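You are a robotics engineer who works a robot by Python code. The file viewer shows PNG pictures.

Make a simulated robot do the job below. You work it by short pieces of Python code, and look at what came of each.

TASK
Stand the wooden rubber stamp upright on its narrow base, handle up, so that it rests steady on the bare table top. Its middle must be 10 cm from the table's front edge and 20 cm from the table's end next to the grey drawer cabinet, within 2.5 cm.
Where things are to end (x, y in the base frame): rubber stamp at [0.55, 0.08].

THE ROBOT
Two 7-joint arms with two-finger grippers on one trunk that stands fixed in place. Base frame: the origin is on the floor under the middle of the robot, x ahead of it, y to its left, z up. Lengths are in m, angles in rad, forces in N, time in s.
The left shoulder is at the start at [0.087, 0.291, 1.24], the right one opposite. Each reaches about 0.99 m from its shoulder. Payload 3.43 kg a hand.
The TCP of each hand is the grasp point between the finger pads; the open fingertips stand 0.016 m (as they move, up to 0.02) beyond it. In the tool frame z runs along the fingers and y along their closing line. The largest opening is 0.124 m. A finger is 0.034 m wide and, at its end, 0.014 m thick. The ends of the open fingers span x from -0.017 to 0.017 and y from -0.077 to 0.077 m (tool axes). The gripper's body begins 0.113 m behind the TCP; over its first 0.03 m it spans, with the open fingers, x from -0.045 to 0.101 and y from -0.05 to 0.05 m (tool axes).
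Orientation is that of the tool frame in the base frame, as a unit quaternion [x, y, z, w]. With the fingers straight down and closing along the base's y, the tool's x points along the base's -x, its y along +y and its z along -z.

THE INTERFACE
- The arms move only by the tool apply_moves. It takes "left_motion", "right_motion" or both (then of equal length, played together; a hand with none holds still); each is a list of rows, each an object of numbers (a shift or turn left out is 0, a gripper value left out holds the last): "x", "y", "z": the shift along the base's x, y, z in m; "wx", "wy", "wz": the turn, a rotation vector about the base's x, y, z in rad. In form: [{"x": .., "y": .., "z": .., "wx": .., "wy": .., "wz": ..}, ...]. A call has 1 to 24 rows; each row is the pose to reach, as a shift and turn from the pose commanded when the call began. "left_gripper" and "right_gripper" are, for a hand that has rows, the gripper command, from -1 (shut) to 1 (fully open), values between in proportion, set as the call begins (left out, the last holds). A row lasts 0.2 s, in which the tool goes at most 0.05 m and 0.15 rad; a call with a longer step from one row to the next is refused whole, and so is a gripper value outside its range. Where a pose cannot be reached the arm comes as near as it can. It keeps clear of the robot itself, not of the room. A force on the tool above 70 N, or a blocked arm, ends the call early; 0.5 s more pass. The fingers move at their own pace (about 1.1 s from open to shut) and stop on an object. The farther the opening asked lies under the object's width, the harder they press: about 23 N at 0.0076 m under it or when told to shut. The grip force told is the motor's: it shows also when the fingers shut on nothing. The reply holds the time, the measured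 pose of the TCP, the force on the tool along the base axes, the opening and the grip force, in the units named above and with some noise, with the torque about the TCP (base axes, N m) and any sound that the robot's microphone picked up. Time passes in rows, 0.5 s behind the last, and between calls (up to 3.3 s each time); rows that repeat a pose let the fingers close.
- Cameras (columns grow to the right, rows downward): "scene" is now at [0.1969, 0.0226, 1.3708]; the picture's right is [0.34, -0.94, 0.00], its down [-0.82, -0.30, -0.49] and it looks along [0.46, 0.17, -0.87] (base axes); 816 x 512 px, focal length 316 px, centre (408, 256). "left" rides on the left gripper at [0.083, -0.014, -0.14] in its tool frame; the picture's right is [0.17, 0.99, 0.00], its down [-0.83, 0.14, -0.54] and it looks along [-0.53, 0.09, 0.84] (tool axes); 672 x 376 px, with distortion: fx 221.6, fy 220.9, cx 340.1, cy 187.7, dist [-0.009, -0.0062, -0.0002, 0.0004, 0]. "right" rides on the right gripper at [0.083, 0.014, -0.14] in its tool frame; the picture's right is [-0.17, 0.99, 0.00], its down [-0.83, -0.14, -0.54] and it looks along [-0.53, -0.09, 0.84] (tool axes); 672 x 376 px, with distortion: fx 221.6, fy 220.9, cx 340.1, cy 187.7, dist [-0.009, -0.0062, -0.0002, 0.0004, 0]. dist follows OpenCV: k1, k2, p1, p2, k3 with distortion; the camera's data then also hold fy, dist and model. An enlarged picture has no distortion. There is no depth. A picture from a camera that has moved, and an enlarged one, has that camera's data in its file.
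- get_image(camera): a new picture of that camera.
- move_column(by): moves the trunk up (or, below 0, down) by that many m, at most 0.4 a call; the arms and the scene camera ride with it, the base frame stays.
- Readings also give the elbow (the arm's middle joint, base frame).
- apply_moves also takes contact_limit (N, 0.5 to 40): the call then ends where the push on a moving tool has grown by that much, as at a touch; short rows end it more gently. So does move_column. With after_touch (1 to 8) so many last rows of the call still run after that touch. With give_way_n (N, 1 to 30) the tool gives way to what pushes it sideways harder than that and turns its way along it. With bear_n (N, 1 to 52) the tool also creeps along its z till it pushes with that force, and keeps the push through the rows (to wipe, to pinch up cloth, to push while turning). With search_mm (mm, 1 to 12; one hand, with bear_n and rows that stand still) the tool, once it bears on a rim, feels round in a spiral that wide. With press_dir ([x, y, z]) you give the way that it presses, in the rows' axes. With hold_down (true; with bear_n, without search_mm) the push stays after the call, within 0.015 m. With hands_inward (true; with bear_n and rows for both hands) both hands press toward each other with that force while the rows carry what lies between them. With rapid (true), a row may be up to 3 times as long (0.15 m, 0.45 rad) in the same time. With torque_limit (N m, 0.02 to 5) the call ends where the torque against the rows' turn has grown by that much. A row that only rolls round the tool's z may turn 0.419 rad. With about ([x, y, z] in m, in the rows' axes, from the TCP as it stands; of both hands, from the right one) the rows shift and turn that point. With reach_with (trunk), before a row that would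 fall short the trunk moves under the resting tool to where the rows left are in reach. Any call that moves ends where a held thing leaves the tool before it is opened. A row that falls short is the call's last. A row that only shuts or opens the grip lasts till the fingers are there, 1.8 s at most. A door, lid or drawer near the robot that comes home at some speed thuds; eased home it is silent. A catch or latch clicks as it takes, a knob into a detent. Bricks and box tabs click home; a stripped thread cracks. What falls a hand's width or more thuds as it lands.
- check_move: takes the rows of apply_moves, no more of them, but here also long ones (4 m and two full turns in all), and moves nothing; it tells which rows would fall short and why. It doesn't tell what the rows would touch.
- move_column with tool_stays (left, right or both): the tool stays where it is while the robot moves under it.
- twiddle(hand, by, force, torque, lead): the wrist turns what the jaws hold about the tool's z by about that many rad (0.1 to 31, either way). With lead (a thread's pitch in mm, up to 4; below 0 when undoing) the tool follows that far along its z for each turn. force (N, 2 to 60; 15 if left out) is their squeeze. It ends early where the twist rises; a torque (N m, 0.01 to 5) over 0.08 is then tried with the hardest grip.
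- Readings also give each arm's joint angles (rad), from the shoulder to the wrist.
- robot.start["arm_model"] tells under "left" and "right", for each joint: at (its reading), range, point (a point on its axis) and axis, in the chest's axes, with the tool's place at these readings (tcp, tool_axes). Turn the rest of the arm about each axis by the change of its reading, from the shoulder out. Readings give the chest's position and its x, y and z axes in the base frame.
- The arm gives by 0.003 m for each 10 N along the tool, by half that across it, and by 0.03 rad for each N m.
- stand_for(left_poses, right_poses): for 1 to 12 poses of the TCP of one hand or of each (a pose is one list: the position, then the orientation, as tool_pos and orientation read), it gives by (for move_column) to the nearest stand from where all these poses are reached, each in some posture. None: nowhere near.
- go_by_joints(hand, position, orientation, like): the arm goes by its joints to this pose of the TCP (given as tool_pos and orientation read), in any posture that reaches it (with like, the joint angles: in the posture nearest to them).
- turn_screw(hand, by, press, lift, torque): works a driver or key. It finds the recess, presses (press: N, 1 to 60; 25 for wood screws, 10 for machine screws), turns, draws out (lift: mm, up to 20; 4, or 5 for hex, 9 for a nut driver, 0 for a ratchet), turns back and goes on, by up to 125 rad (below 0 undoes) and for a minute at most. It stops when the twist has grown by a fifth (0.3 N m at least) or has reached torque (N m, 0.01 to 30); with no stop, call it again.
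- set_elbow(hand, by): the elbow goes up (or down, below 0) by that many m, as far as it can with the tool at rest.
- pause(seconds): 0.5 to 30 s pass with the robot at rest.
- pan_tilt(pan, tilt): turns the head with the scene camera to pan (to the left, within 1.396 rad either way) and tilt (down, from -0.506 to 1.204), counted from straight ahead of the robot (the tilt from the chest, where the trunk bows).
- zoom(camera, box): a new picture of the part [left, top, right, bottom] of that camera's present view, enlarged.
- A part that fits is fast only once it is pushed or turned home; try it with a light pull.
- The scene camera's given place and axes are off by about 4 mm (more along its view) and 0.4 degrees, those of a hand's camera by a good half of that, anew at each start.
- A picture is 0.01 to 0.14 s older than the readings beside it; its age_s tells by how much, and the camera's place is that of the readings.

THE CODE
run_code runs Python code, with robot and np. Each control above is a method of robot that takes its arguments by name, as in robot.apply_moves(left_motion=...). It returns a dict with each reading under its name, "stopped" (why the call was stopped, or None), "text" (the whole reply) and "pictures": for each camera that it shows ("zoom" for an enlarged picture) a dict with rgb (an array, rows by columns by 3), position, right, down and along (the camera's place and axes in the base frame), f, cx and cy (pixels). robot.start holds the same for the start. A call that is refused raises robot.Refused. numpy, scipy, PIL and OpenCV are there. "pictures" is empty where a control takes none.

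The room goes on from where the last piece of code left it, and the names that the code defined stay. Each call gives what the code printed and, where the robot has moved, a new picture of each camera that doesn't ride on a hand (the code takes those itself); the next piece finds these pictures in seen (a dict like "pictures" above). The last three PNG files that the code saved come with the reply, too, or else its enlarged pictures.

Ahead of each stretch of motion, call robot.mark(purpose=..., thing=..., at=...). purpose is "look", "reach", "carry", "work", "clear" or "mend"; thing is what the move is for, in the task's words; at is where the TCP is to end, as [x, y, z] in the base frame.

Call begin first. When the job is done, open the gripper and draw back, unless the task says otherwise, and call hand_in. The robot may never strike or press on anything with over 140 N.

Request:
begin()

```text
The code runs in /workdir/runs/start0.
time_s: 0.0
left_tool_pos: [0.5184, 0.2848, 1.1642]
left_orientation: [0.001, 1.0, 0.0, 0.0]
left_force: [-0.1, -0.8, -1.1]
left_wrist_torque: [0.02, -0.04, 0.02]
left_gripper_width: 0.1239
left_finger_force: 0.0
left_joint angles: [2.958, 0.62, -2.032, 1.866, -1.459, 0.656, 2.693]
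left_elbow: [0.3193, 0.4931, 1.476]
right_tool_pos: [0.572, -0.1475, 1.1604]
right_orientation: [-0.001, 1.0, 0.0, 0.0]
right_force: [-0.9, 0.5, -0.2]
right_wrist_torque: [0.04, -0.01, 0.01]
right_gripper_width: 0.1243
right_finger_force: 0.1
right_joint angles: [2.806, 0.276, -1.92, 1.55, -1.459, 0.665, 2.763]
right_elbow: [0.3836, -0.3666, 1.4748]
trunk travel left (down, up): [-0.396, 0.195]
chest position: [0.07, 0.0004, 1.249]
chest axes: [[0.8564, 0.0, -0.5163], [0.0, 1.0, 0.0], [0.5163, 0.0, 0.8564]]
head pan, tilt: [0.346, 1.056]
at 0 s; pictures: scene
```

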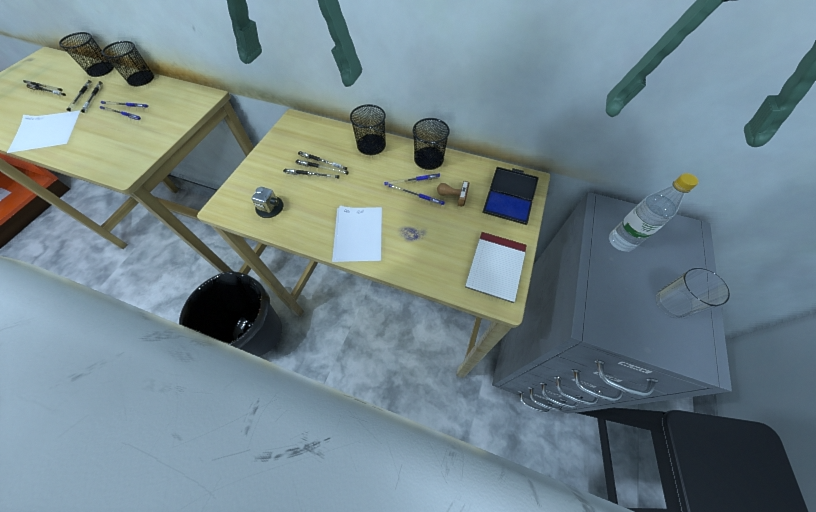

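```python
from PIL import Image
print(robot.start.keys())
p=robot.start['pictures']['scene']
print({k:v for k,v in p.items() if k!='rgb'})
print(robot.start['arm_model'])
z1=robot.zoom(camera='scene',box=[410,160,500,225])
z2=robot.zoom(camera='scene',box=[360,130,580,340])
l=robot.get_image(camera='left');r=robot.get_image(camera='right')
for n,z in (('z1',z1),('z2',z2)):
    q=z['pictures']['zoom'];print({k:v for k,v in q.items() if k!='rgb'},q['rgb'].shape)
    Image.fromarray(q['rgb']).save(n+'.png')
Image.fromarray(np.vstack([l['pictures']['left']['rgb'],r['pictures']['right']['rgb']])).save('lr.png')
```

```text
dict_keys(['stopped', 'text', 'time_s', 'left_tool_pos', 'left_orientation', 'left_force', 'left_wrist_torque', 'left_gripper_width', 'left_finger_force', 'left_joint angles', 'left_elbow', 'right_tool_pos', 'right_orientation', 'right_force', 'right_wrist_torque', 'right_gripper_width', 'right_finger_force', 'right_joint angles', 'right_elbow', 'trunk travel left (down, up)', 'chest position', 'chest axes', 'head pan, tilt', 'pictures', 'arm_model'])
{'position': array([0.1969, 0.0226, 1.3708]), 'right': array([ 0.3392, -0.9407,  0.    ]), 'down': array([-0.8192, -0.2953, -0.4917]), 'along': array([ 0.4625,  0.1668, -0.8708]), 'f': 316.0, 'cx': 408.0, 'cy': 256.0, 'age_s': 0.116}
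{'left': {'at': [2.95833, 0.61994, -2.03191, 1.86663, -1.45997, 0.65572, 2.69374], 'range': [[-1.15192, 2.96706], [-0.40143, 2.56563], [-2.56563, 2.56563], [0.03491, 2.51327], [-1.46608, 1.46608], [-2.00713, 2.00713], [-3.00197, 3.00197]], 'point': [[0.02, 0.216, 0.0], [0.02, 0.291, 0.0], [0.0371, 0.358, 0.0924], [0.0942, 0.4911, 0.3218], [0.2318, 0.2639, 0.3995], [0.3025, 0.2851, 0.3677], [0.3309, 0.2851, 0.3206]], 'axis': [[0.0, -1.0, 0.0], [-0.9832, 0.0, 0.1823], [-0.1484, -0.581, -0.8003], [0.8334, 0.3621, -0.4174], [-0.2971, -0.3432, -0.891], [-0.3709, 0.9014, -0.2236], [-0.5163, 0.0, 0.8564]], 'slides': [False, False, False, False, False, False, False], 'tcp': [0.4289, 0.2851, 0.1579], 'tool_axes': [[-0.8564, 0.0, -0.5163], [0.0, 1.0, 0.0], [0.5163, 0.0, -0.8564]]}, 'right': {'at': [2.80614, 0.27541, -1.92021, 1.55003, -1.45997, 0.66462, 2.76338], 'range': [[-1.15192, 2.96706], [-0.40143, 2.56563], [-2.56563, 2.56563], [0.03491, 2.51327], [-1.46608, 1.46608], [-2.00713, 2.00713], [-3.00197, 3.00197]], 'point': [[0.02, -0.2161, 0.0], [0.02, -0.291, 0.0], [0.0566, -0.3224, 0.1049], [0.155, -0.3666, 0.3538], [0.2786, -0.1289, 0.4234], [0.3507, -0.1472, 0.393], [0.379, -0.1472, 0.3459]], 'axis': [[0.0, -1.0, 0.0], [0.9443, 0.0, -0.3292], [0.3168, -0.2719, 0.9087], [-0.8566, 0.3294, 0.3972], [0.3082, -0.2906, 0.9058], [0.3165, 0.9293, 0.1905], [0.516, -0.0002, -0.8566]], 'slides': [False, False, False, False, False, False, False], 'tcp': [0.4771, -0.1473, 0.1832], 'tool_axes': [[-0.8566, 0.0002, -0.516], [0.0003, 1.0, -0.0001], [0.516, -0.0002, -0.8566]]}}
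{'position': array([0.1969, 0.0226, 1.3708]), 'right': array([ 0.3392, -0.9407,  0.    ]), 'down': array([-0.8192, -0.2953, -0.4917]), 'along': array([ 0.4625,  0.1668, -0.8708]), 'f': 2488.9, 'cx': 37.8, 'cy': 756.2, 'age_s': 0.116} (512, 816, 3)
{'position': array([0.1969, 0.0226, 1.3708]), 'right': array([ 0.3392, -0.9407,  0.    ]), 'down': array([-0.8192, -0.2953, -0.4917]), 'along': array([ 0.4625,  0.1668, -0.8708]), 'f': 770.4, 'cx': 256.8, 'cy': 307.2, 'age_s': 0.116} (512, 816, 3)
at 0 s; pictures: z1.png, z2.png, lr.png
```

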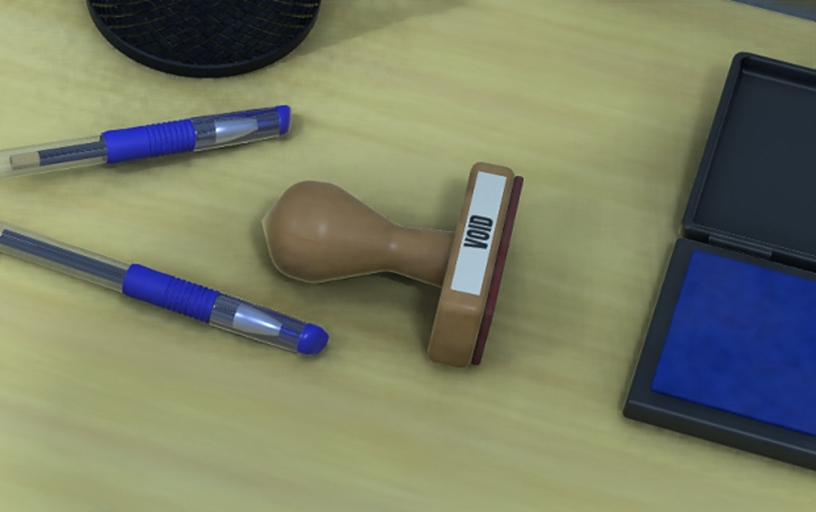

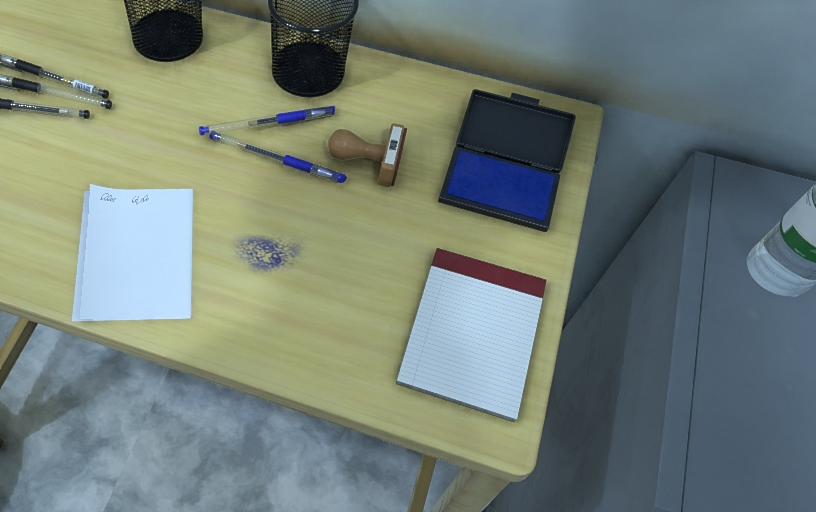

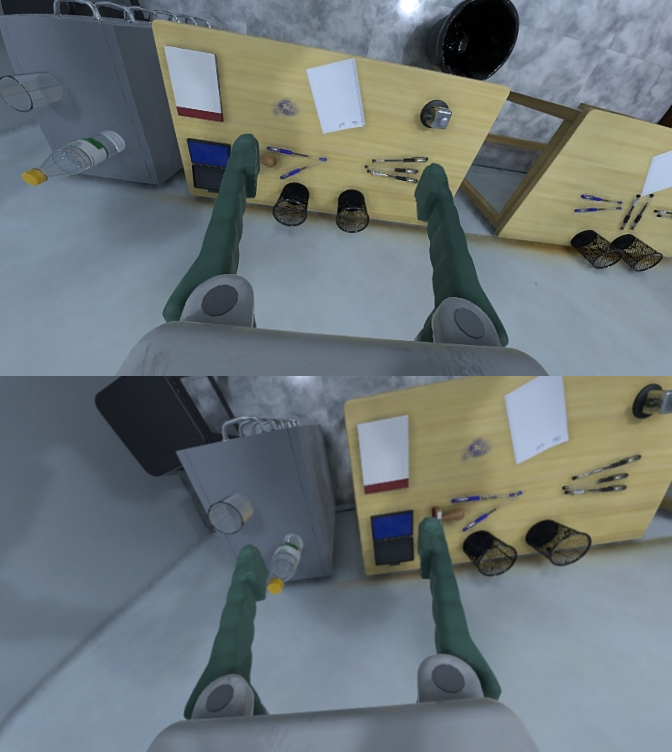

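```python
def ray(p,u,v):
    d=p['along']+p['right']*(u-p['cx'])/p['f']+p['down']*(v-p['cy'])/p.get('fy',p['f'])
    return np.array(p['position']),d/np.linalg.norm(d)
def onz(p,u,v,z):
    o,d=ray(p,u,v);return o+d*(z-o[2])/d[2]
def tri(*obs):
    A=np.zeros((3,3));b=np.zeros(3);rs=[]
    for p,u,v in obs:
        o,d=ray(p,u,v);M=np.eye(3)-np.outer(d,d);A+=M;b+=M@o;rs.append((o,M))
    x=np.linalg.solve(A,b)
    return x.round(4),[round(float(np.linalg.norm(M@(x-o))),4) for o,M in rs]
def proj(p,x):
    d=np.array(x)-p['position'];z=d@p['along']
    return np.array([p['cx']+p['f']*(d@p['right'])/z,p['cy']+p.get('fy',p['f'])*(d@p['down'])/z])
def Z(cam,box,name):
    q=robot.zoom(camera=cam,box=box)['pictures']['zoom']
    Image.fromarray(q['rgb']).save(name+'.png');print(name,{k:v for k,v in q.items() if k!='rgb'},q['rgb'].shape);return q
Z1=z1['pictures']['zoom'];Z2=z2['pictures']['zoom']
L1=Z('left',[150,10,400,220],'L1')
R1=Z('right',[335,10,575,210],'R1')
R2=Z('right',[415,110,505,165],'R2')
```

```text
L1 {'position': array([0.4342, 0.2695, 1.3024]), 'right': array([-1.665e-01,  9.861e-01, -9.000e-04]), 'down': array([0.8301, 0.1407, 0.5396]), 'along': array([ 0.5322,  0.0892, -0.8419]), 'f': 387.5, 'cx': 454.0, 'cy': 320.1, 'age_s': 0.112} (378, 672, 3)
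R1 {'position': array([ 0.4921, -0.1329,  1.3   ]), 'right': array([ 0.1661,  0.9861, -0.0017]), 'down': array([ 0.8313, -0.1391,  0.5382]), 'along': array([ 0.5305, -0.0907, -0.8428]), 'f': 401.8, 'cx': 119.3, 'cy': 336.1, 'age_s': 0.107} (378, 672, 3)
R2 {'position': array([ 0.4921, -0.1329,  1.3   ]), 'right': array([ 0.1661,  0.9861, -0.0017]), 'down': array([ 0.8313, -0.1391,  0.5382]), 'along': array([ 0.5305, -0.0907, -0.8428]), 'f': 1497.8, 'cx': -479.1, 'cy': 531.3, 'age_s': 0.107} (378, 672, 3)
at 0 s; pictures: L1.png, R1.png, R2.png
```

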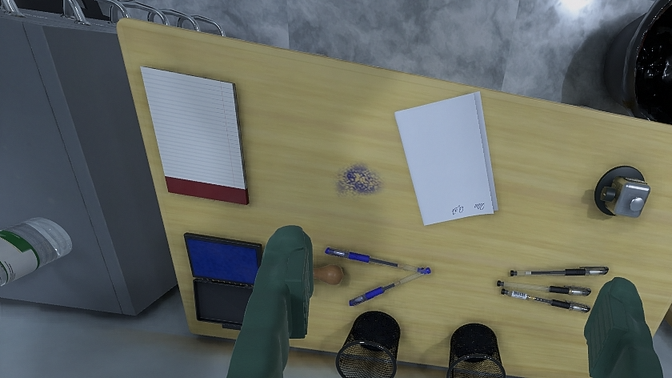

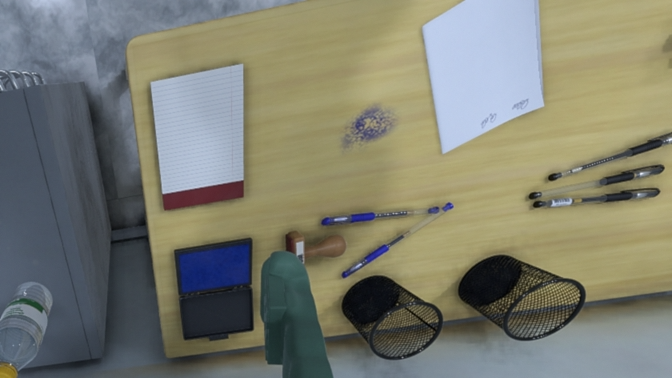

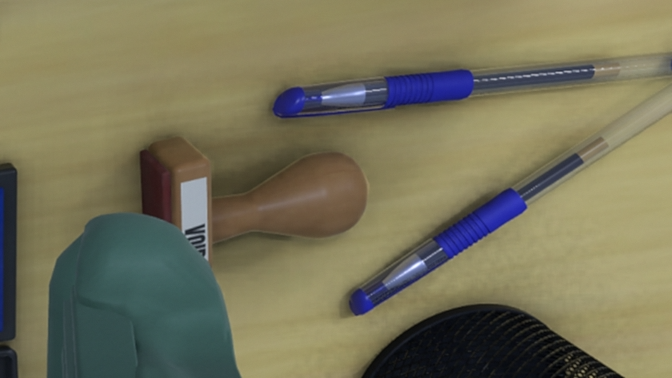

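```python
print('paper near right',tri((Z2,191,318),(L1,395,112),(R1,422,26)))
print('paper far right',tri((Z2,193,189),(L1,424,225),(R1,443,154)))
print('pad nr',tri((Z2,517,417),(L1,141,67),(R1,151,82)))
print('pad nl',tri((Z2,397,381),(L1,232,83),(R1,243,64)))
print('stain',tri((Z2,265,253),(L1,360,179),(R1,372,124)))
print('knob',tri((Z1,313,231),(L1,333,273),(R2,326,194)))
print('pen cap',tri((Z1,313,339),(L1,329,251),(R2,289,102)))
print('label corner near handle',tri((Z1,451,289),(R2,206,177)))
print('label corner near base',tri((Z1,479,295),(R2,181,182)))
for z in (0.72,0.74,0.75,0.76):
  print(z,[onz(Z2,*a,z).round(3) for a in [(0,303),(480,459),(538,460),(603,106),(350,42)]])
Z3=Z('scene',[428,171,480,214],'Z3')
```

```text
paper near right (array([0.495 , 0.1996, 0.7458]), [0.0046, 0.0064, 0.0036])
paper far right (array([0.6349, 0.2545, 0.746 ]), [0.0046, 0.006, 0.004])
pad nr (array([ 0.4966, -0.1002,  0.7541]), [0.0039, 0.0055, 0.0042])
pad nl (array([0.496 , 0.004 , 0.7526]), [0.0036, 0.0057, 0.0051])
stain (array([0.5844, 0.1591, 0.7486]), [0.005, 0.0063, 0.0042])
knob (array([0.7286, 0.1261, 0.7622]), [0.0046, 0.0063, 0.0048])
pen cap (array([0.6983, 0.116 , 0.7477]), [0.0051, 0.0053, 0.0034])
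label corner near handle (array([0.7092, 0.0748, 0.781 ]), [0.0028, 0.0028])
label corner near base (array([0.7095, 0.0661, 0.7812]), [0.0028, 0.0028])
0.72 [array([0.462, 0.384, 0.72 ]), array([ 0.465, -0.088,  0.72 ]), array([ 0.482, -0.135,  0.72 ]), array([ 0.924, -0.134,  0.72 ]), array([0.926, 0.166, 0.72 ])]
0.74 [array([0.454, 0.373, 0.74 ]), array([ 0.457, -0.084,  0.74 ]), array([ 0.473, -0.131,  0.74 ]), array([ 0.901, -0.129,  0.74 ]), array([0.903, 0.162, 0.74 ])]
0.75 [array([0.45 , 0.367, 0.75 ]), array([ 0.453, -0.083,  0.75 ]), array([ 0.469, -0.128,  0.75 ]), array([ 0.89 , -0.127,  0.75 ]), array([0.892, 0.159, 0.75 ])]
0.76 [array([0.446, 0.362, 0.76 ]), array([ 0.449, -0.081,  0.76 ]), array([ 0.464, -0.126,  0.76 ]), array([ 0.879, -0.125,  0.76 ]), array([0.881, 0.157, 0.76 ])]
Z3 {'position': array([0.1969, 0.0226, 1.3708]), 'right': array([ 0.3392, -0.9407,  0.    ]), 'down': array([-0.8192, -0.2953, -0.4917]), 'along': array([ 0.4625,  0.1668, -0.8708]), 'f': 3762.2, 'cx': -139.7, 'cy': 1012.1, 'age_s': 0.116} (512, 816, 3)
at 0 s; pictures: Z3.png
```

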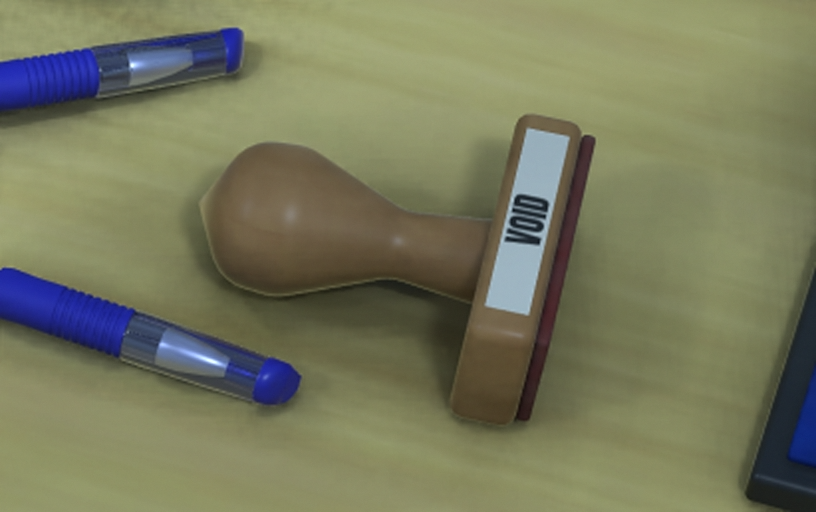

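```python
zt=0.748
print('bottom near',onz(Z3,451,416,zt),onz(Z3,514,427,zt))
for h in (0.026,0.03,0.034):
    print(h,[onz(Z3,*a,zt+h).round(4) for a in [(471,330),(535,340),(519,113),(582,121)]])
    print('  label',[onz(Z3,*a,zt+h).round(4) for a in [(485,307),(529,315),(527,128),(570,136)]])
print('axis',[onz(Z3,*a,zt+0.015).round(4) for a in [(200,206),(275,219),(395,244),(480,259)]])
o,d=ray(Z3,275,219);R=(zt+.015-o[2])/d[2];print(R)
def ang(p,a,b): return np.arccos(ray(p,*a)[1]@ray(p,*b)[1])
print('knob dia',R*ang(Z3,(282,142),(266,295)),'neck',R*ang(Z3,(402,209),(388,279)),R*ang(Z3,(490,219),(472,301)))
print('pens',onz(Z3,300,382,zt+.005),onz(Z3,243,45,zt+.005),onz(Z3,0,295,zt+.005),onz(Z3,0,80,zt+.005))
print('inkpad',[onz(Z2,*a,zt+.01).round(3) for a in [(440,198),(548,226),(472,92),(575,115)]])
print('cup',onz(Z2,308,70,zt), tri((p,431,129),(R1,405,333)))
print('notepad',[onz(Z2,*a,zt+.008).round(3) for a in [(397,381),(517,417),(437,249),(547,280)]])
print('bottle cap',tri((p,685,183),(R1,0,376)),'glass',tri((p,707,287),(r['pictures']['right'],225,141)))
print('cab',tri((p,588,194),(R1,88,360)))
```

```text
bottom near [0.70396957 0.07435525 0.748     ] [0.70562737 0.06123376 0.748     ]
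0.026 [array([0.7055, 0.0742, 0.774 ]), array([0.7074, 0.0614, 0.774 ]), array([0.7655, 0.0802, 0.774 ]), array([0.7678, 0.0671, 0.774 ])]
  label [array([0.7122, 0.0731, 0.774 ]), array([0.7132, 0.0642, 0.774 ]), array([0.762 , 0.0775, 0.774 ]), array([0.7629, 0.0685, 0.774 ])]
0.03 [array([0.7021, 0.0739, 0.778 ]), array([0.7039, 0.0611, 0.778 ]), array([0.7617, 0.0798, 0.778 ]), array([0.764 , 0.0668, 0.778 ])]
  label [array([0.7088, 0.0728, 0.778 ]), array([0.7098, 0.0639, 0.778 ]), array([0.7582, 0.0771, 0.778 ]), array([0.7591, 0.0681, 0.778 ])]
0.034 [array([0.6986, 0.0736, 0.782 ]), array([0.7005, 0.0608, 0.782 ]), array([0.7579, 0.0794, 0.782 ]), array([0.7601, 0.0665, 0.782 ])]
  label [array([0.7053, 0.0725, 0.782 ]), array([0.7063, 0.0636, 0.782 ]), array([0.7544, 0.0768, 0.782 ]), array([0.7553, 0.0678, 0.782 ])]
axis [array([0.7278, 0.1378, 0.763 ]), array([0.7298, 0.1219, 0.763 ]), array([0.7318, 0.0963, 0.763 ]), array([0.7339, 0.0784, 0.763 ])]
0.8143988001638555
knob dia 0.03163497476242716 neck 0.014624346548012103 0.017148021331615023
pens [0.69786696 0.10590443 0.753     ] [0.78414244 0.14461441 0.753     ] [0.69875419 0.17218908 0.753     ] [0.75619796 0.19172116 0.753     ]
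inkpad [array([0.701, 0.011, 0.758]), array([ 0.704, -0.095,  0.758]), array([0.854, 0.011, 0.758]), array([ 0.858, -0.099,  0.758])]
cup [0.8351603  0.19158879 0.748     ] (array([0.8338, 0.1924, 0.847 ]), [0.0013, 0.0013])
notepad [array([0.495, 0.001, 0.756]), array([ 0.498, -0.104,  0.756]), array([ 0.642, -0.   ,  0.756]), array([ 0.643, -0.105,  0.756])]
bottle cap (array([ 0.7632, -0.3266,  0.9195]), [0.0022, 0.0022]) glass (array([ 0.6298, -0.4347,  0.8054]), [0.0047, 0.0047])
cab (array([ 0.9417, -0.2668,  0.6614]), [0.0053, 0.0053])
at 0 s; pictures: none, as the robot has not moved
```

```python
F1=Z('scene',[205,0,385,110],'F1')
F2=Z('scene',[590,10,816,160],'F2')
F3=Z('left',[180,110,500,290],'F3')
```

```text
F1 {'position': array([0.1969, 0.0226, 1.3708]), 'right': array([ 0.3392, -0.9407,  0.    ]), 'down': array([-0.8192, -0.2953, -0.4917]), 'along': array([ 0.4625,  0.1668, -0.8708]), 'f': 1432.4, 'cx': 920.3, 'cy': 1160.5, 'age_s': 0.116} (512, 816, 3)
F2 {'position': array([0.1969, 0.0226, 1.3708]), 'right': array([ 0.3392, -0.9407,  0.    ]), 'down': array([-0.8192, -0.2953, -0.4917]), 'along': array([ 0.4625,  0.1668, -0.8708]), 'f': 1078.5, 'cx': -576.6, 'cy': 839.7, 'age_s': 0.116} (512, 816, 3)
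F3 {'position': array([0.4342, 0.2695, 1.3024]), 'right': array([-1.665e-01,  9.861e-01, -9.000e-04]), 'down': array([0.8301, 0.1407, 0.5396]), 'along': array([ 0.5322,  0.0892, -0.8419]), 'f': 458.7, 'cx': 336.5, 'cy': 162.6, 'age_s': 0.112} (378, 672, 3)
at 0 s; pictures: F1.png, F2.png, F3.png
```

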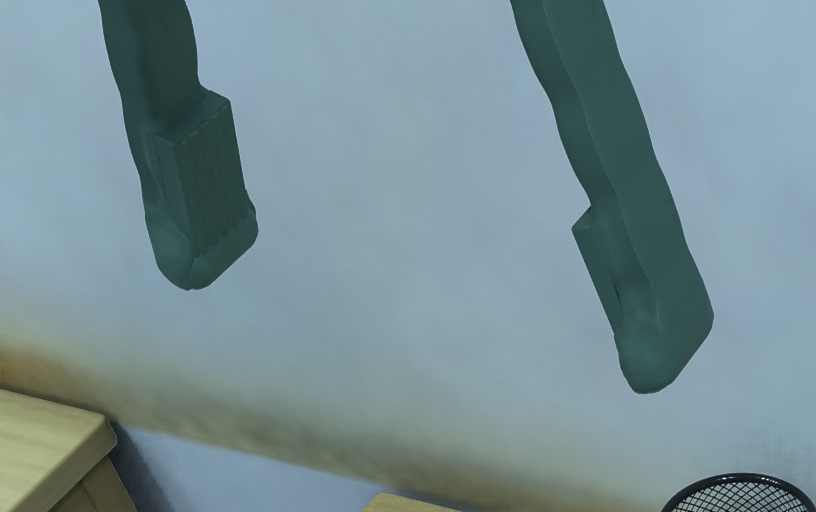

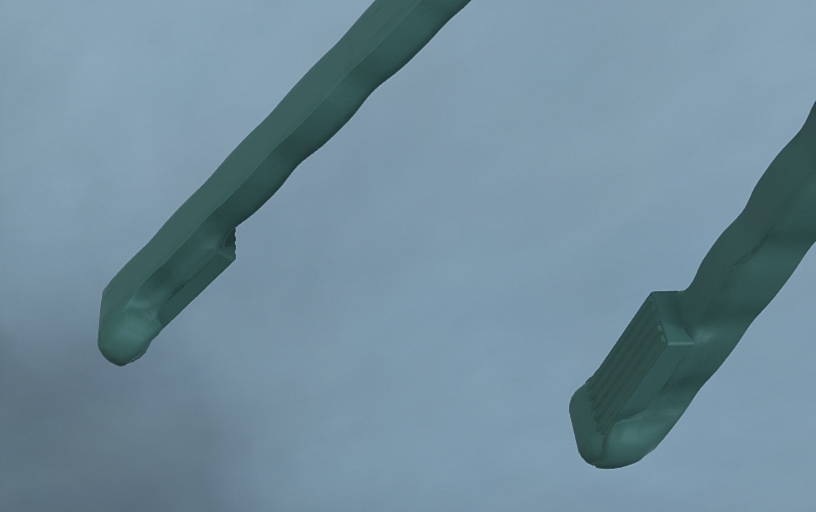

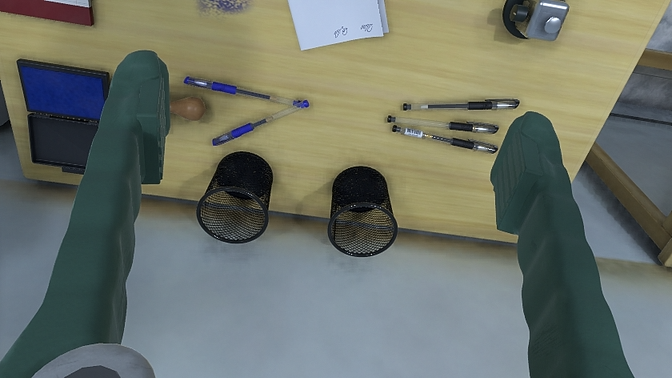

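```python
import cv2
from scipy.spatial.transform import Rotation as Rot
def rect(p,o,eu,ev,ur,vr,res=0.0001,grid=0.01):
    us=np.arange(ur[0],ur[1],res);vs=np.arange(vr[0],vr[1],res)
    U,V=np.meshgrid(us,vs);X=np.array(o)+U[...,None]*np.array(eu)+V[...,None]*np.array(ev)-p['position']
    z=X@p['along'];mx=p['cx']+p['f']*(X@p['right'])/z;my=p['cy']+p.get('fy',p['f'])*(X@p['down'])/z
    im=cv2.remap(np.ascontiguousarray(p['rgb']),mx.astype('f4'),my.astype('f4'),cv2.INTER_CUBIC)
    for u in np.arange(np.ceil(ur[0]/grid)*grid,ur[1],grid):
        c=int(round((u-ur[0])/res));cv2.line(im,(c,0),(c,im.shape[0]),(255,255,255),1);cv2.putText(im,'%d'%round(u*1000),(c+2,12),0,.4,(255,0,0))
    for v in np.arange(np.ceil(vr[0]/grid)*grid,vr[1],grid):
        c=int(round((v-vr[0])/res));cv2.line(im,(0,c),(im.shape[1],c),(255,255,255),1);cv2.putText(im,'%d'%round(v*1000),(2,c-2),0,.4,(255,0,0))
    return im
s=robot.start
a=rect(F1,np.array(s['left_tool_pos'])+[0,.062,0],[1,0,0],[0,0,-1],(-.035,.035),(-.04,.03))
b=rect(F2,np.array(s['right_tool_pos'])+[0,-.062,0],[1,0,0],[0,0,-1],(-.035,.035),(-.04,.03))
Image.fromarray(np.clip(np.hstack([a,b])*1.6,0,255).astype('u1')).save('pads.png')
def frame(head,pitch):
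    # head: azimuth in which the fingers point; pitch: below level; camera on the upper side for pitch<90
    h=np.array([np.cos(head),np.sin(head),0]);k=np.array([0,0,1.])
    z=h*np.cos(pitch)-k*np.sin(pitch);x=h*np.sin(pitch)+k*np.cos(pitch)
    return Rot.from_matrix(np.c_[x,np.cross(z,x),z])
hd=np.radians(95.7)
for aa in (25,35,45):
    Rp=frame(hd,np.radians(90+aa))
    pp=[0.733,0.087,0.775]
    print(aa,'pick',robot.stand_for(left_poses=[pp+list(Rp.as_quat())])['text'])
    for yaw in (-45,0,30,60,90):
        Rq=frame(np.radians(yaw),np.radians(aa))
        print('   place',yaw,robot.stand_for(left_poses=[pp+list(Rp.as_quat()),[0.55,0.08,0.775]+list(Rq.as_quat())])['text'])
```

```text
25 pick by: -0.3
   place -45 by: -0.2
   place 0 by: -0.2
   place 30 by: None
   place 60 by: None
   place 90 by: None
35 pick by: -0.2
   place -45 by: -0.2
   place 0 by: -0.2
   place 30 by: 0.0
   place 60 by: None
   place 90 by: None
45 pick by: -0.2
   place -45 by: -0.2
   place 0 by: -0.1
   place 30 by: 0.0
   place 60 by: None
   place 90 by: None
at 0 s; pictures: scene, pads.png
```

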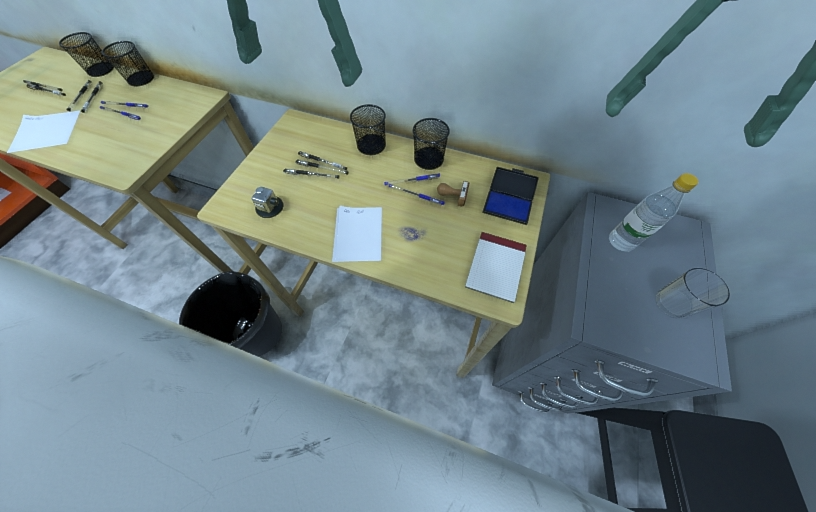

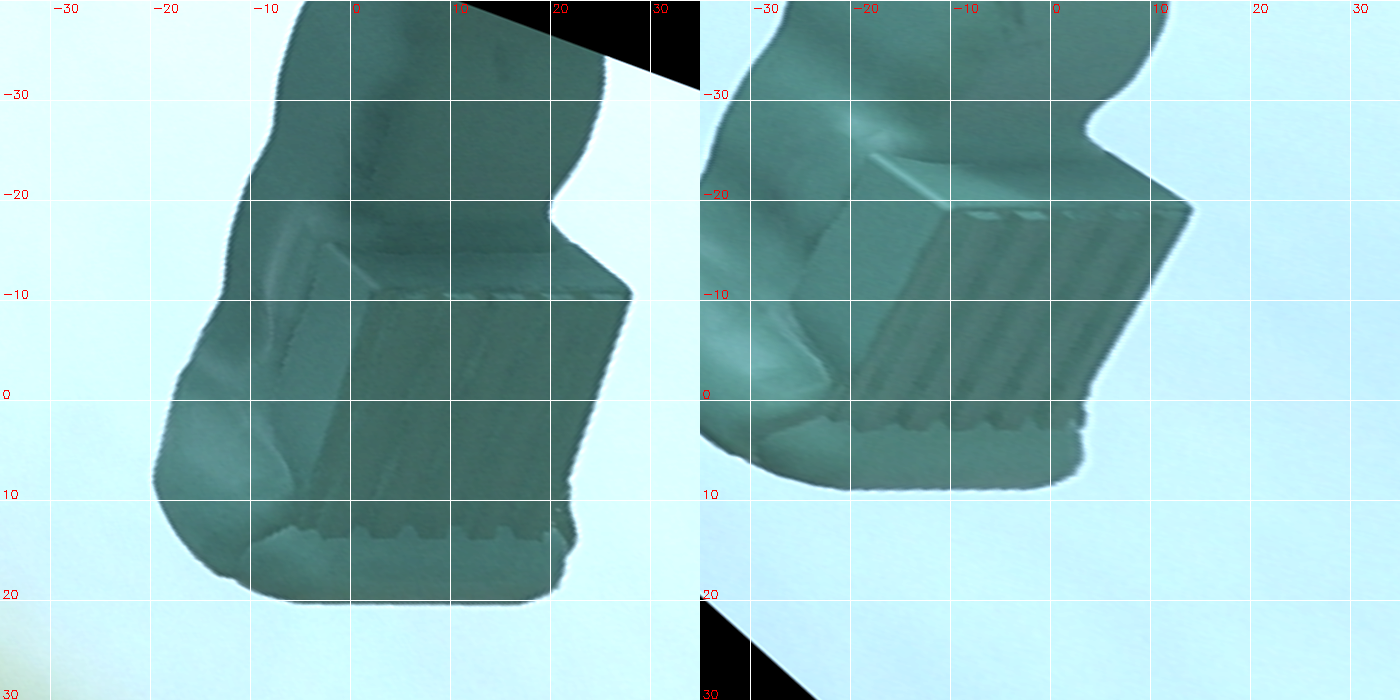

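```python
from scipy.optimize import least_squares
am=s['arm_model']['left'];rng=np.array(am['range'])
def fk(q,cp,ca):
    R=np.eye(3);t=np.zeros(3);pts=[]
    for i in range(7):
        pt=np.array(am['point'][i]);ax=np.array(am['axis'][i]);ax=ax/np.linalg.norm(ax)
        pts.append(R@pt+t)
        Ri=Rot.from_rotvec(ax*(q[i]-am['at'][i])).as_matrix()
        t=t+R@(pt-Ri@pt);R=R@Ri
    C=np.array(ca).T
    return cp+C@(R@np.array(am['tcp'])+t),C@R@np.array(am['tool_axes']).T,[cp+C@x for x in pts]
cp0=np.array(s['chest position']);ca0=s['chest axes']
print(fk(s['left_joint angles'],cp0,ca0)[:2])
def ik(P,R,q0,cp,ca,w=0.004):
    mid=rng.mean(1);half=(rng[:,1]-rng[:,0])/2
    def f(q):
        x,M,_=fk(q,cp,ca)
        return np.r_[x-P,0.3*(Rot.from_matrix(M)*R.inv()).as_rotvec(),w*((q-mid)/half)**3,0.003*(q-q0)]
    o=least_squares(f,np.clip(q0,rng[:,0]+1e-3,rng[:,1]-1e-3),bounds=(rng[:,0],rng[:,1]))
    return o.x,np.linalg.norm(o.fun[:6])
def lerpR(A,B,t): return Rot.from_rotvec((B*A.inv()).as_rotvec()*t)*A
R0=Rot.from_quat(s['left_orientation']);P0=np.array(s['left_tool_pos'])
pp=np.array([0.733,0.087,0.776])
for dz in (0,-0.1,-0.2):
  for aa in (35,40):
    cp=cp0+[0,0,dz];q=np.array(s['left_joint angles']);Rp=frame(hd,np.radians(90+aa));em=0
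    for t in np.linspace(0,1,8): q,e=ik((P0+[0,0,dz])*(1-t)+pp*t,lerpR(R0,Rp,t),q,cp,ca0);em=max(em,e)
    print(dz,aa,'pick',q.round(2),round(em,4),fk(q,cp,ca0)[2][3].round(2))
    for yaw in (-30,0,20,40):
        q2=q.copy();Rq=frame(np.radians(yaw),np.radians(aa));em=0
        for t in np.linspace(0,1,8): q2,e=ik(pp*(1-t)+np.array([.55,.08,.776])*t+[0,0,.08*np.sin(np.pi*t)],lerpR(Rp,Rq,t),q2,cp,ca0);em=max(em,e)
        print('    ',yaw,q2.round(2),round(em,4),round(e,4),fk(q2,cp,ca0)[2][3].round(2))
def row(P,R,Pc,Rc):
    d=np.array(P)-Pc;w=(R*Rc.inv()).as_rotvec()
    return dict(x=float(d[0]),y=float(d[1]),z=float(d[2]),wx=float(w[0]),wy=float(w[1]),wz=float(w[2]))
Rp=frame(hd,np.radians(125))
print(robot.check_move(left_motion=[row(pp+[0,0.03,.08],Rp,P0,R0),row(pp,Rp,P0,R0),row(pp+[0,0,.08],Rp,P0,R0),row([.55,.08,.85],frame(0,np.radians(35)),P0,R0),row([.55,.08,.776],frame(0,np.radians(35)),P0,R0)])['text'])
```

```text
(array([0.5190325 , 0.28527358, 1.16273032]), array([[-9.99986373e-01,  7.40397062e-04, -7.33089950e-05],
       [ 7.40479017e-04,  9.99999094e-01, -1.12427951e-03],
       [ 7.24765153e-05, -1.12433348e-03, -9.99986015e-01]]))
0 35 pick [ 1.89  0.25 -1.83  0.82 -0.76  0.5   0.83] 0.0001 [0.46 0.36 1.15]
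     -30 [ 1.5   0.67 -1.93  2.02  0.43 -0.9  -2.04] 0.0002 0.0002 [0.34 0.51 1.04]
     0 [ 2.06 -0.35 -2.57  1.85 -1.47 -1.01  1.07] 0.0019 0.0019 [0.44 0.14 1.19]
     20 [ 2.07 -0.4  -2.5   1.69 -1.47 -0.67  1.15] 0.0223 0.0223 [0.43 0.12 1.2 ]
     40 [ 2.08 -0.4  -2.43  1.51 -1.47 -0.4   1.19] 0.0471 0.0471 [0.43 0.12 1.2 ]
0 40 pick [ 1.86  0.29 -1.79  0.82 -0.71  0.55  0.8 ] 0.0001 [0.45 0.37 1.14]
     -30 [ 1.57  0.66 -1.89  2.03  0.13 -0.96 -1.79] 0.0002 0.0002 [0.36 0.5  1.06]
     0 [ 2.03 -0.15 -2.37  1.88 -1.43 -1.05  0.79] 0.0004 0.0004 [0.46 0.21 1.18]
     20 [ 2.09 -0.4  -2.46  1.7  -1.47 -0.63  1.14] 0.0023 0.0023 [0.43 0.12 1.21]
     40 [ 2.09 -0.4  -2.4   1.51 -1.47 -0.37  1.18] 0.0265 0.0265 [0.43 0.12 1.21]
-0.1 35 pick [ 2.06  0.34 -1.8   1.03 -0.85  0.48  0.94] 0.0001 [0.46 0.39 1.11]
     -30 [ 1.71  0.73 -1.86  2.24  0.01 -1.06 -1.67] 0.0004 0.0004 [0.37 0.52 1.01]
     0 [ 2.36 -0.4  -2.48  2.11 -1.47 -0.84  1.2 ] 0.0005 0.0005 [0.43 0.12 1.2 ]
     20 [ 2.37 -0.4  -2.37  1.94 -1.47 -0.5   1.22] 0.0221 0.0221 [0.43 0.12 1.21]
     40 [ 2.38 -0.4  -2.33  1.75 -1.47 -0.21  1.26] 0.0443 0.0443 [0.43 0.12 1.21]
-0.1 40 pick [ 2.01  0.39 -1.75  1.04 -0.8   0.51  0.92] 0.0001 [0.45 0.41 1.1 ]
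     -30 [ 1.8   0.68 -1.78  2.23 -0.47 -1.04 -1.23] 0.0002 0.0002 [0.39 0.51 1.03]
     0 [ 2.36 -0.26 -2.37  2.12 -1.4  -0.82  0.98] 0.0003 0.0003 [0.45 0.17 1.21]
     20 [ 2.38 -0.4  -2.34  1.93 -1.47 -0.46  1.21] 0.0012 0.0012 [0.43 0.12 1.21]
     40 [ 2.38 -0.4  -2.31  1.74 -1.47 -0.18  1.24] 0.0234 0.0234 [0.43 0.12 1.21]
-0.2 35 pick [ 2.23  0.37 -1.81  1.12 -0.91  0.55  1.04] 0.0001 [0.46 0.4  1.07]
     -30 [ 2.07  0.64 -1.74  2.38 -0.88 -1.02 -0.72] 0.0001 0.0001 [0.41 0.5  1.02]
     0 [ 2.65 -0.31 -2.29  2.28 -1.4  -0.68  1.12] 0.0003 0.0003 [0.41 0.15 1.2 ]
     20 [ 2.65 -0.4  -2.23  2.09 -1.47 -0.32  1.24] 0.0063 0.0063 [0.39 0.12 1.2 ]
     40 [ 2.65 -0.4  -2.22  1.88 -1.47 -0.03  1.25] 0.0306 0.0306 [0.39 0.12 1.2 ]
-0.2 40 pick [ 2.18  0.42 -1.75  1.15 -0.87  0.55  1.03] 0.0001 [0.45 0.42 1.06]
     -30 [ 2.19  0.57 -1.79  2.36 -1.   -0.89 -0.52] 0.0001 0.0001 [0.43 0.47 1.06]
     0 [ 2.64 -0.19 -2.22  2.27 -1.34 -0.63  0.92] 0.0002 0.0002 [0.42 0.2  1.21]
     20 [ 2.68 -0.36 -2.21  2.09 -1.4  -0.28  1.16] 0.0002 0.0002 [0.39 0.13 1.21]
     40 [ 2.64 -0.4  -2.2   1.85 -1.47  0.    1.23] 0.0102 0.0102 [0.39 0.12 1.2 ]
left hand would fall short: row 4, 5 (row 4: the arm would meet the robot's body; short by 0.055 m and 0.716 rad; another posture of the arm reaches the last pose; with reach_with the robot looks for a place from which the rows are in reach)
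at 0 s; pictures: scene
```

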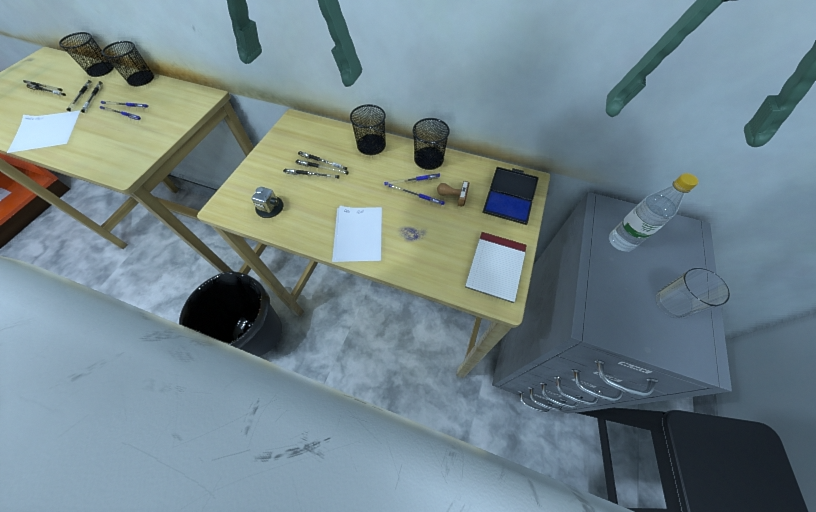

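```python
for aa in (35,40,45):
  Rp=frame(hd,np.radians(90+aa))
  for yaw in (-75,-60,-45,-30,-15,0,20):
    rows=[row(pp+[0,0.03,.08],Rp,P0,R0),row(pp,Rp,P0,R0),row(pp+[0,0,.06],Rp,P0,R0)]
    for t in np.linspace(0,1,7)[1:]:
        R=frame(hd*(1-t)+np.radians(yaw)*t,np.radians(90+aa-90*t))
        rows.append(row((pp+[0,0,.06])*(1-t)+np.array([.55,.08,.83])*t,R,P0,R0))
    rows.append(row([.55,.08,.772],R,P0,R0))
    rows.append(row(np.array([.55,.08,.80])-R.as_matrix()[:,2]*0.07,R,P0,R0))
    print(aa,yaw,robot.check_move(left_motion=rows)['text'])
```

```text
35 -75 left hand would fall short: row 7, 8, 9, 10, 11 (row 7: joint 5, 7 at its end (1 is at the shoulder); short by 0.014 m and 2.234 rad; another posture of the arm reaches the last pose; with reach_with the robot looks for a place from which the rows are in reach)
35 -60 left hand would fall short: row 7, 8, 9, 10, 11 (row 7: joint 5, 7 at its end (1 is at the shoulder); short by 0.014 m and 2.409 rad; another posture of the arm reaches the last pose; with reach_with the robot looks for a place from which the rows are in reach)
35 -45 left hand would fall short: row 8, 9, 10, 11 (row 8: joint 5, 7 at its end (1 is at the shoulder); short by 0.012 m and 2.164 rad; another posture of the arm reaches the last pose; with reach_with the robot looks for a place from which the rows are in reach)
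35 -30 left hand would fall short: row 8, 9, 10, 11 (row 8: joint 5, 7 at its end (1 is at the shoulder); short by 0.014 m and 2.374 rad; another posture of the arm reaches the last pose; with reach_with the robot looks for a place from which the rows are in reach)
35 -15 left hand would fall short: row 9, 11 (row 9: the arm would meet the robot's body; short by 0.028 m and 5.411 rad; another posture of the arm reaches the last pose; with reach_with the robot looks for a place from which the rows are in reach)
35 0 left hand would fall short: row 7, 9, 10, 11 (row 7: the arm would meet the robot's body; short by 0.02 m and 0.262 rad; another posture of the arm reaches the last pose; with reach_with the robot looks for a place from which the rows are in reach)
35 20 left hand would fall short: row 8, 9, 10, 11 (row 8: the arm would meet the robot's body; short by 0.031 m and 0.384 rad; the last pose is in reach with the trunk moved by 0.05 m; with reach_with the robot looks for a place from which the rows are in reach)
40 -75 left hand would fall short: row 7, 8, 9, 10, 11 (row 7: joint 5, 7 at its end (1 is at the shoulder); short by 0.014 m and 2.269 rad; another posture of the arm reaches the last pose; with reach_with the robot looks for a place from which the rows are in reach)
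40 -60 left hand would fall short: row 7, 8, 9, 10, 11 (row 7: joint 5, 7 at its end (1 is at the shoulder); short by 0.015 m and 2.443 rad; another posture of the arm reaches the last pose; with reach_with the robot looks for a place from which the rows are in reach)
40 -45 left hand would fall short: row 8, 9, 10, 11 (row 8: joint 5, 7 at its end (1 is at the shoulder); short by 0.013 m and 2.217 rad; another posture of the arm reaches the last pose; with reach_with the robot looks for a place from which the rows are in reach)
40 -30 left hand would fall short: row 8, 9, 10, 11 (row 8: joint 5, 7 at its end (1 is at the shoulder); short by 0.014 m and 2.443 rad; another posture of the arm reaches the last pose; with reach_with the robot looks for a place from which the rows are in reach)
40 -15 left hand would fall short: row 9, 10, 11 (row 9: joint 5, 7 at its end (1 is at the shoulder); short by 0.013 m and 2.321 rad; another posture of the arm reaches the last pose; with reach_with the robot looks for a place from which the rows are in reach)
40 0 left hand would fall short: row 9, 11 (row 9: the arm would meet the robot's body; short by 0.006 m and 0.07 rad; another posture of the arm reaches the last pose; with reach_with the robot looks for a place from which the rows are in reach)
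40 20 left hand would fall short: row 7, 8, 9, 10, 11 (row 7: the arm would meet the robot's body; short by 0.021 m and 0.244 rad; the last pose is in reach with the trunk moved by 0.05 m; with reach_with the robot looks for a place from which the rows are in reach)
45 -75 left hand would fall short: row 7, 8, 9, 10, 11 (row 7: joint 5, 7 at its end (1 is at the shoulder); short by 0.013 m and 2.286 rad; another posture of the arm reaches the last pose; with reach_with the robot looks for a place from which the rows are in reach)
45 -60 left hand would fall short: row 7, 8, 9, 10, 11 (row 7: joint 5, 7 at its end (1 is at the shoulder); short by 0.014 m and 2.478 rad; another posture of the arm reaches the last pose; with reach_with the robot looks for a place from which the rows are in reach)
45 -45 left hand would fall short: row 8, 9, 10, 11 (row 8: joint 5, 7 at its end (1 is at the shoulder); short by 0.013 m and 2.251 rad; another posture of the arm reaches the last pose; with reach_with the robot looks for a place from which the rows are in reach)
45 -30 left hand would fall short: row 8, 9, 10, 11 (row 8: joint 5, 7 at its end (1 is at the shoulder); short by 0.014 m and 2.461 rad; another posture of the arm reaches the last pose; with reach_with the robot looks for a place from which the rows are in reach)
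45 -15 left hand would fall short: row 9, 10, 11 (row 9: joint 5, 7 at its end (1 is at the shoulder); short by 0.013 m and 2.356 rad; another posture of the arm reaches the last pose; with reach_with the robot looks for a place from which the rows are in reach)
45 0 left hand would fall short: row 11 (row 11: the arm would meet the robot's body; short by 0.044 m and 0.0 rad; another posture of the arm reaches the last pose; with reach_with the robot looks for a place from which the rows are in reach)
45 20 left hand would fall short: row 7, 9, 10, 11 (row 7: the arm would meet the robot's body; short by 0.004 m and 0.052 rad; the last pose is in reach with the trunk moved by 0.05 m; with reach_with the robot looks for a place from which the rows are in reach)
at 0 s; pictures: scene
```

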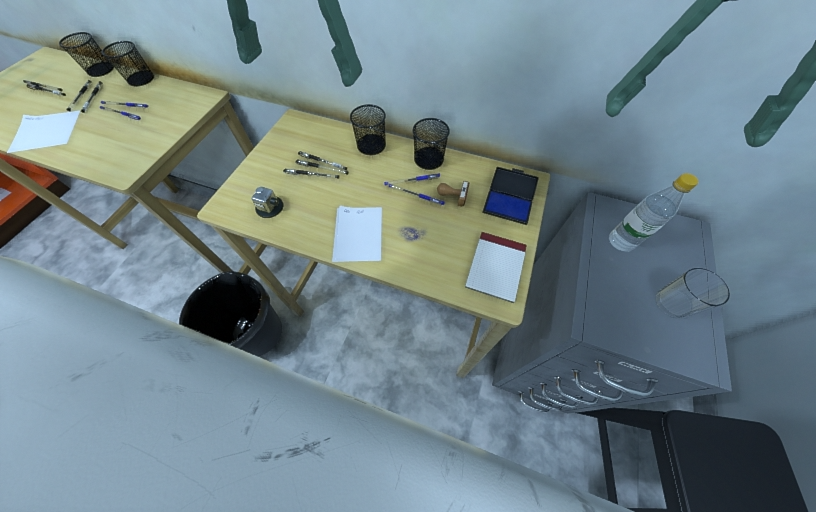

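```python
def zpath(Ra,Rb,t):
    # tool z swings the short way, the rest is a roll about tool z (joint 7 decreasing)
    za=Ra.as_matrix()[:,2];zb=Rb.as_matrix()[:,2];ax=np.cross(za,zb);an=np.arctan2(np.linalg.norm(ax),za@zb);ax=ax/np.linalg.norm(ax)
    ro=((Rot.from_rotvec(ax*an)*Ra).inv()*Rb).as_rotvec()[2]%(2*np.pi)
    return Rot.from_rotvec(ax*an*t)*Ra*Rot.from_rotvec([0,0,ro*t]),an,ro
for aa in (35,40,45):
  Rp=frame(hd,np.radians(90+aa))
  q=np.array(s['left_joint angles'])
  for t in np.linspace(0,1,8): q,e=ik(P0*(1-t)+pp*t,lerpR(R0,Rp,t),q,cp0,ca0)
  for yaw in (-90,-75,-60,-45,-30,-15):
    rows=[row(pp+[0,0.03,.08],Rp,P0,R0),row(pp,Rp,P0,R0),row(pp+[0,0,.06],Rp,P0,R0)]
    Rq=frame(np.radians(yaw),np.radians(aa));q2=q.copy()
    for t in np.linspace(0,1,11)[1:]:
        R,an,ro=zpath(Rp,Rq,t);P=(pp+[0,0,.06])*(1-t)+np.array([.55,.085,.83])*t
        rows.append(row(P,R,P0,R0));q2,e=ik(P,R,q2,cp0,ca0)
    rows.append(row([.55,.085,.772],R,P0,R0))
    rows.append(row(np.array([.55,.085,.80])-R.as_matrix()[:,2]*0.07,R,P0,R0))
    try: tx=robot.check_move(left_motion=rows)['text']
    except Exception as ex: tx=str(ex)
    print(aa,yaw,round(an,2),round(ro,2),q2.round(2),tx)
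```

```text
35 -90 0.36 3.21 [ 1.7   0.77 -1.63  1.69 -0.53  0.32 -2.27] left hand would fall short: row 9, 10, 11, 12, 13, 14, 15 (row 9: joint 5, 7 at its end (1 is at the shoulder); short by 0.008 m and 2.042 rad; another posture of the arm reaches the last pose; with reach_with the robot looks for a place from which the rows are in reach)
35 -75 0.37 3.02 [ 1.57  0.85 -1.52  1.86 -0.44  0.02 -2.14] left hand would fall short: row 9, 10, 11, 12, 13, 14, 15 (row 9: joint 5, 7 at its end (1 is at the shoulder); short by 0.007 m and 2.234 rad; another posture of the arm reaches the last pose; with reach_with the robot looks for a place from which the rows are in reach)
35 -60 0.46 2.83 [ 1.45  0.87 -1.47  2.   -0.31 -0.31 -2.03] left hand would fall short: row 10, 11, 12, 13, 14, 15 (row 10: joint 5, 7 at its end (1 is at the shoulder); short by 0.009 m and 2.251 rad; another posture of the arm reaches the last pose; with reach_with the robot looks for a place from which the rows are in reach)
35 -45 0.59 2.64 [ 1.37  0.84 -1.49  2.1  -0.15 -0.65 -1.99] left hand would fall short: row 10, 11, 12, 13, 14, 15 (row 10: joint 5, 7 at its end (1 is at the shoulder); short by 0.009 m and 2.461 rad; another posture of the arm reaches the last pose; with reach_with the robot looks for a place from which the rows are in reach)
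35 -30 0.73 2.44 [ 1.37  0.75 -1.62  2.15  0.18 -0.98 -2.05] left hand would fall short: row 11, 12, 13, 14, 15 (row 11: joint 5, 7 at its end (1 is at the shoulder); short by 0.009 m and 2.531 rad; another posture of the arm reaches the last pose; with reach_with the robot looks for a place from which the rows are in reach)
35 -15 0.88 2.22 [ 1.99  0.39 -2.3   2.15 -0.01 -1.37 -1.04] left hand would fall short: row 12, 13, 14, 15 (row 12: joint 5, 7 at its end (1 is at the shoulder); short by 0.009 m and 2.688 rad; another posture of the arm reaches the last pose; with reach_with the robot looks for a place from which the rows are in reach)
40 -90 0.19 3.21 [ 1.75  0.75 -1.63  1.71 -0.61  0.25 -2.24] left hand would fall short: row 9, 10, 11, 12, 13, 14, 15 (row 9: joint 5, 7 at its end (1 is at the shoulder); short by 0.008 m and 2.094 rad; another posture of the arm reaches the last pose; with reach_with the robot looks for a place from which the rows are in reach)
40 -75 0.21 3.03 [ 1.62  0.82 -1.53  1.88 -0.53 -0.05 -2.08] left hand would fall short: row 9, 10, 11, 12, 13, 14, 15 (row 9: joint 5, 7 at its end (1 is at the shoulder); short by 0.008 m and 2.269 rad; another posture of the arm reaches the last pose; with reach_with the robot looks for a place from which the rows are in reach)
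40 -60 0.34 2.84 [ 1.52  0.84 -1.48  2.01 -0.45 -0.36 -1.94] left hand would fall short: row 10, 11, 12, 13, 14, 15 (row 10: joint 5, 7 at its end (1 is at the shoulder); short by 0.008 m and 2.304 rad; another posture of the arm reaches the last pose; with reach_with the robot looks for a place from which the rows are in reach)
40 -45 0.51 2.65 [ 1.45  0.81 -1.48  2.11 -0.35 -0.69 -1.82] left hand would fall short: row 10, 11, 12, 13, 14, 15 (row 10: joint 5, 7 at its end (1 is at the shoulder); short by 0.009 m and 2.496 rad; another posture of the arm reaches the last pose; with reach_with the robot looks for a place from which the rows are in reach)
40 -30 0.68 2.44 [ 1.46  0.73 -1.57  2.16 -0.2  -1.02 -1.71] left hand would fall short: row 11, 12, 13, 14, 15 (row 11: joint 5, 7 at its end (1 is at the shoulder); short by 0.01 m and 2.566 rad; another posture of the arm reaches the last pose; with reach_with the robot looks for a place from which the rows are in reach)
40 -15 0.84 2.23 [ 1.67  0.55 -1.76  2.14 -0.57 -1.32 -0.99] left hand would fall short: row 12, 13, 14, 15 (row 12: joint 5, 7 at its end (1 is at the shoulder); short by 0.009 m and 2.723 rad; another posture of the arm reaches the last pose; with reach_with the robot looks for a place from which the rows are in reach)
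45 -90 0.07 3.21 [ 1.79  0.73 -1.64  1.73 -0.68  0.18 -2.2 ] left hand would fall short: row 9, 10, 11, 12, 13, 14, 15 (row 9: joint 5, 7 at its end (1 is at the shoulder); short by 0.007 m and 2.147 rad; another posture of the arm reaches the last pose; with reach_with the robot looks for a place from which the rows are in reach)
45 -75 0.11 3.03 [ 1.68  0.79 -1.54  1.89 -0.63 -0.1  -2.01] left hand would fall short: row 9, 10, 11, 12, 13, 14, 15 (row 9: joint 5, 7 at its end (1 is at the shoulder); short by 0.009 m and 2.304 rad; another posture of the arm reaches the last pose; with reach_with the robot looks for a place from which the rows are in reach)
45 -60 0.3 2.84 [ 1.59  0.8  -1.49  2.01 -0.58 -0.4  -1.83] left hand would fall short: row 10, 11, 12, 13, 14, 15 (row 10: joint 5, 7 at its end (1 is at the shoulder); short by 0.008 m and 2.339 rad; another posture of the arm reaches the last pose; with reach_with the robot looks for a place from which the rows are in reach)
45 -45 0.48 2.65 [ 1.53  0.77 -1.48  2.1  -0.55 -0.7  -1.64] left hand would fall short: row 10, 11, 12, 13, 14, 15 (row 10: joint 5, 7 at its end (1 is at the shoulder); short by 0.01 m and 2.513 rad; another posture of the arm reaches the last pose; with reach_with the robot looks for a place from which the rows are in reach)
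45 -30 0.66 2.45 [ 1.55  0.68 -1.53  2.14 -0.61 -1.01 -1.35] left hand would fall short: row 11, 12, 13, 14, 15 (row 11: joint 5, 7 at its end (1 is at the shoulder); short by 0.009 m and 2.618 rad; another posture of the arm reaches the last pose; with reach_with the robot looks for a place from which the rows are in reach)
45 -15 0.83 2.23 [ 1.7   0.45 -1.65  2.1  -1.18 -1.2  -0.46] left hand would fall short: row 12, 13, 14, 15 (row 12: joint 5, 7 at its end (1 is at the shoulder); short by 0.009 m and 2.758 rad; another posture of the arm reaches the last pose; with reach_with the robot looks for a place from which the rows are in reach)
at 0 s; pictures: scene
```

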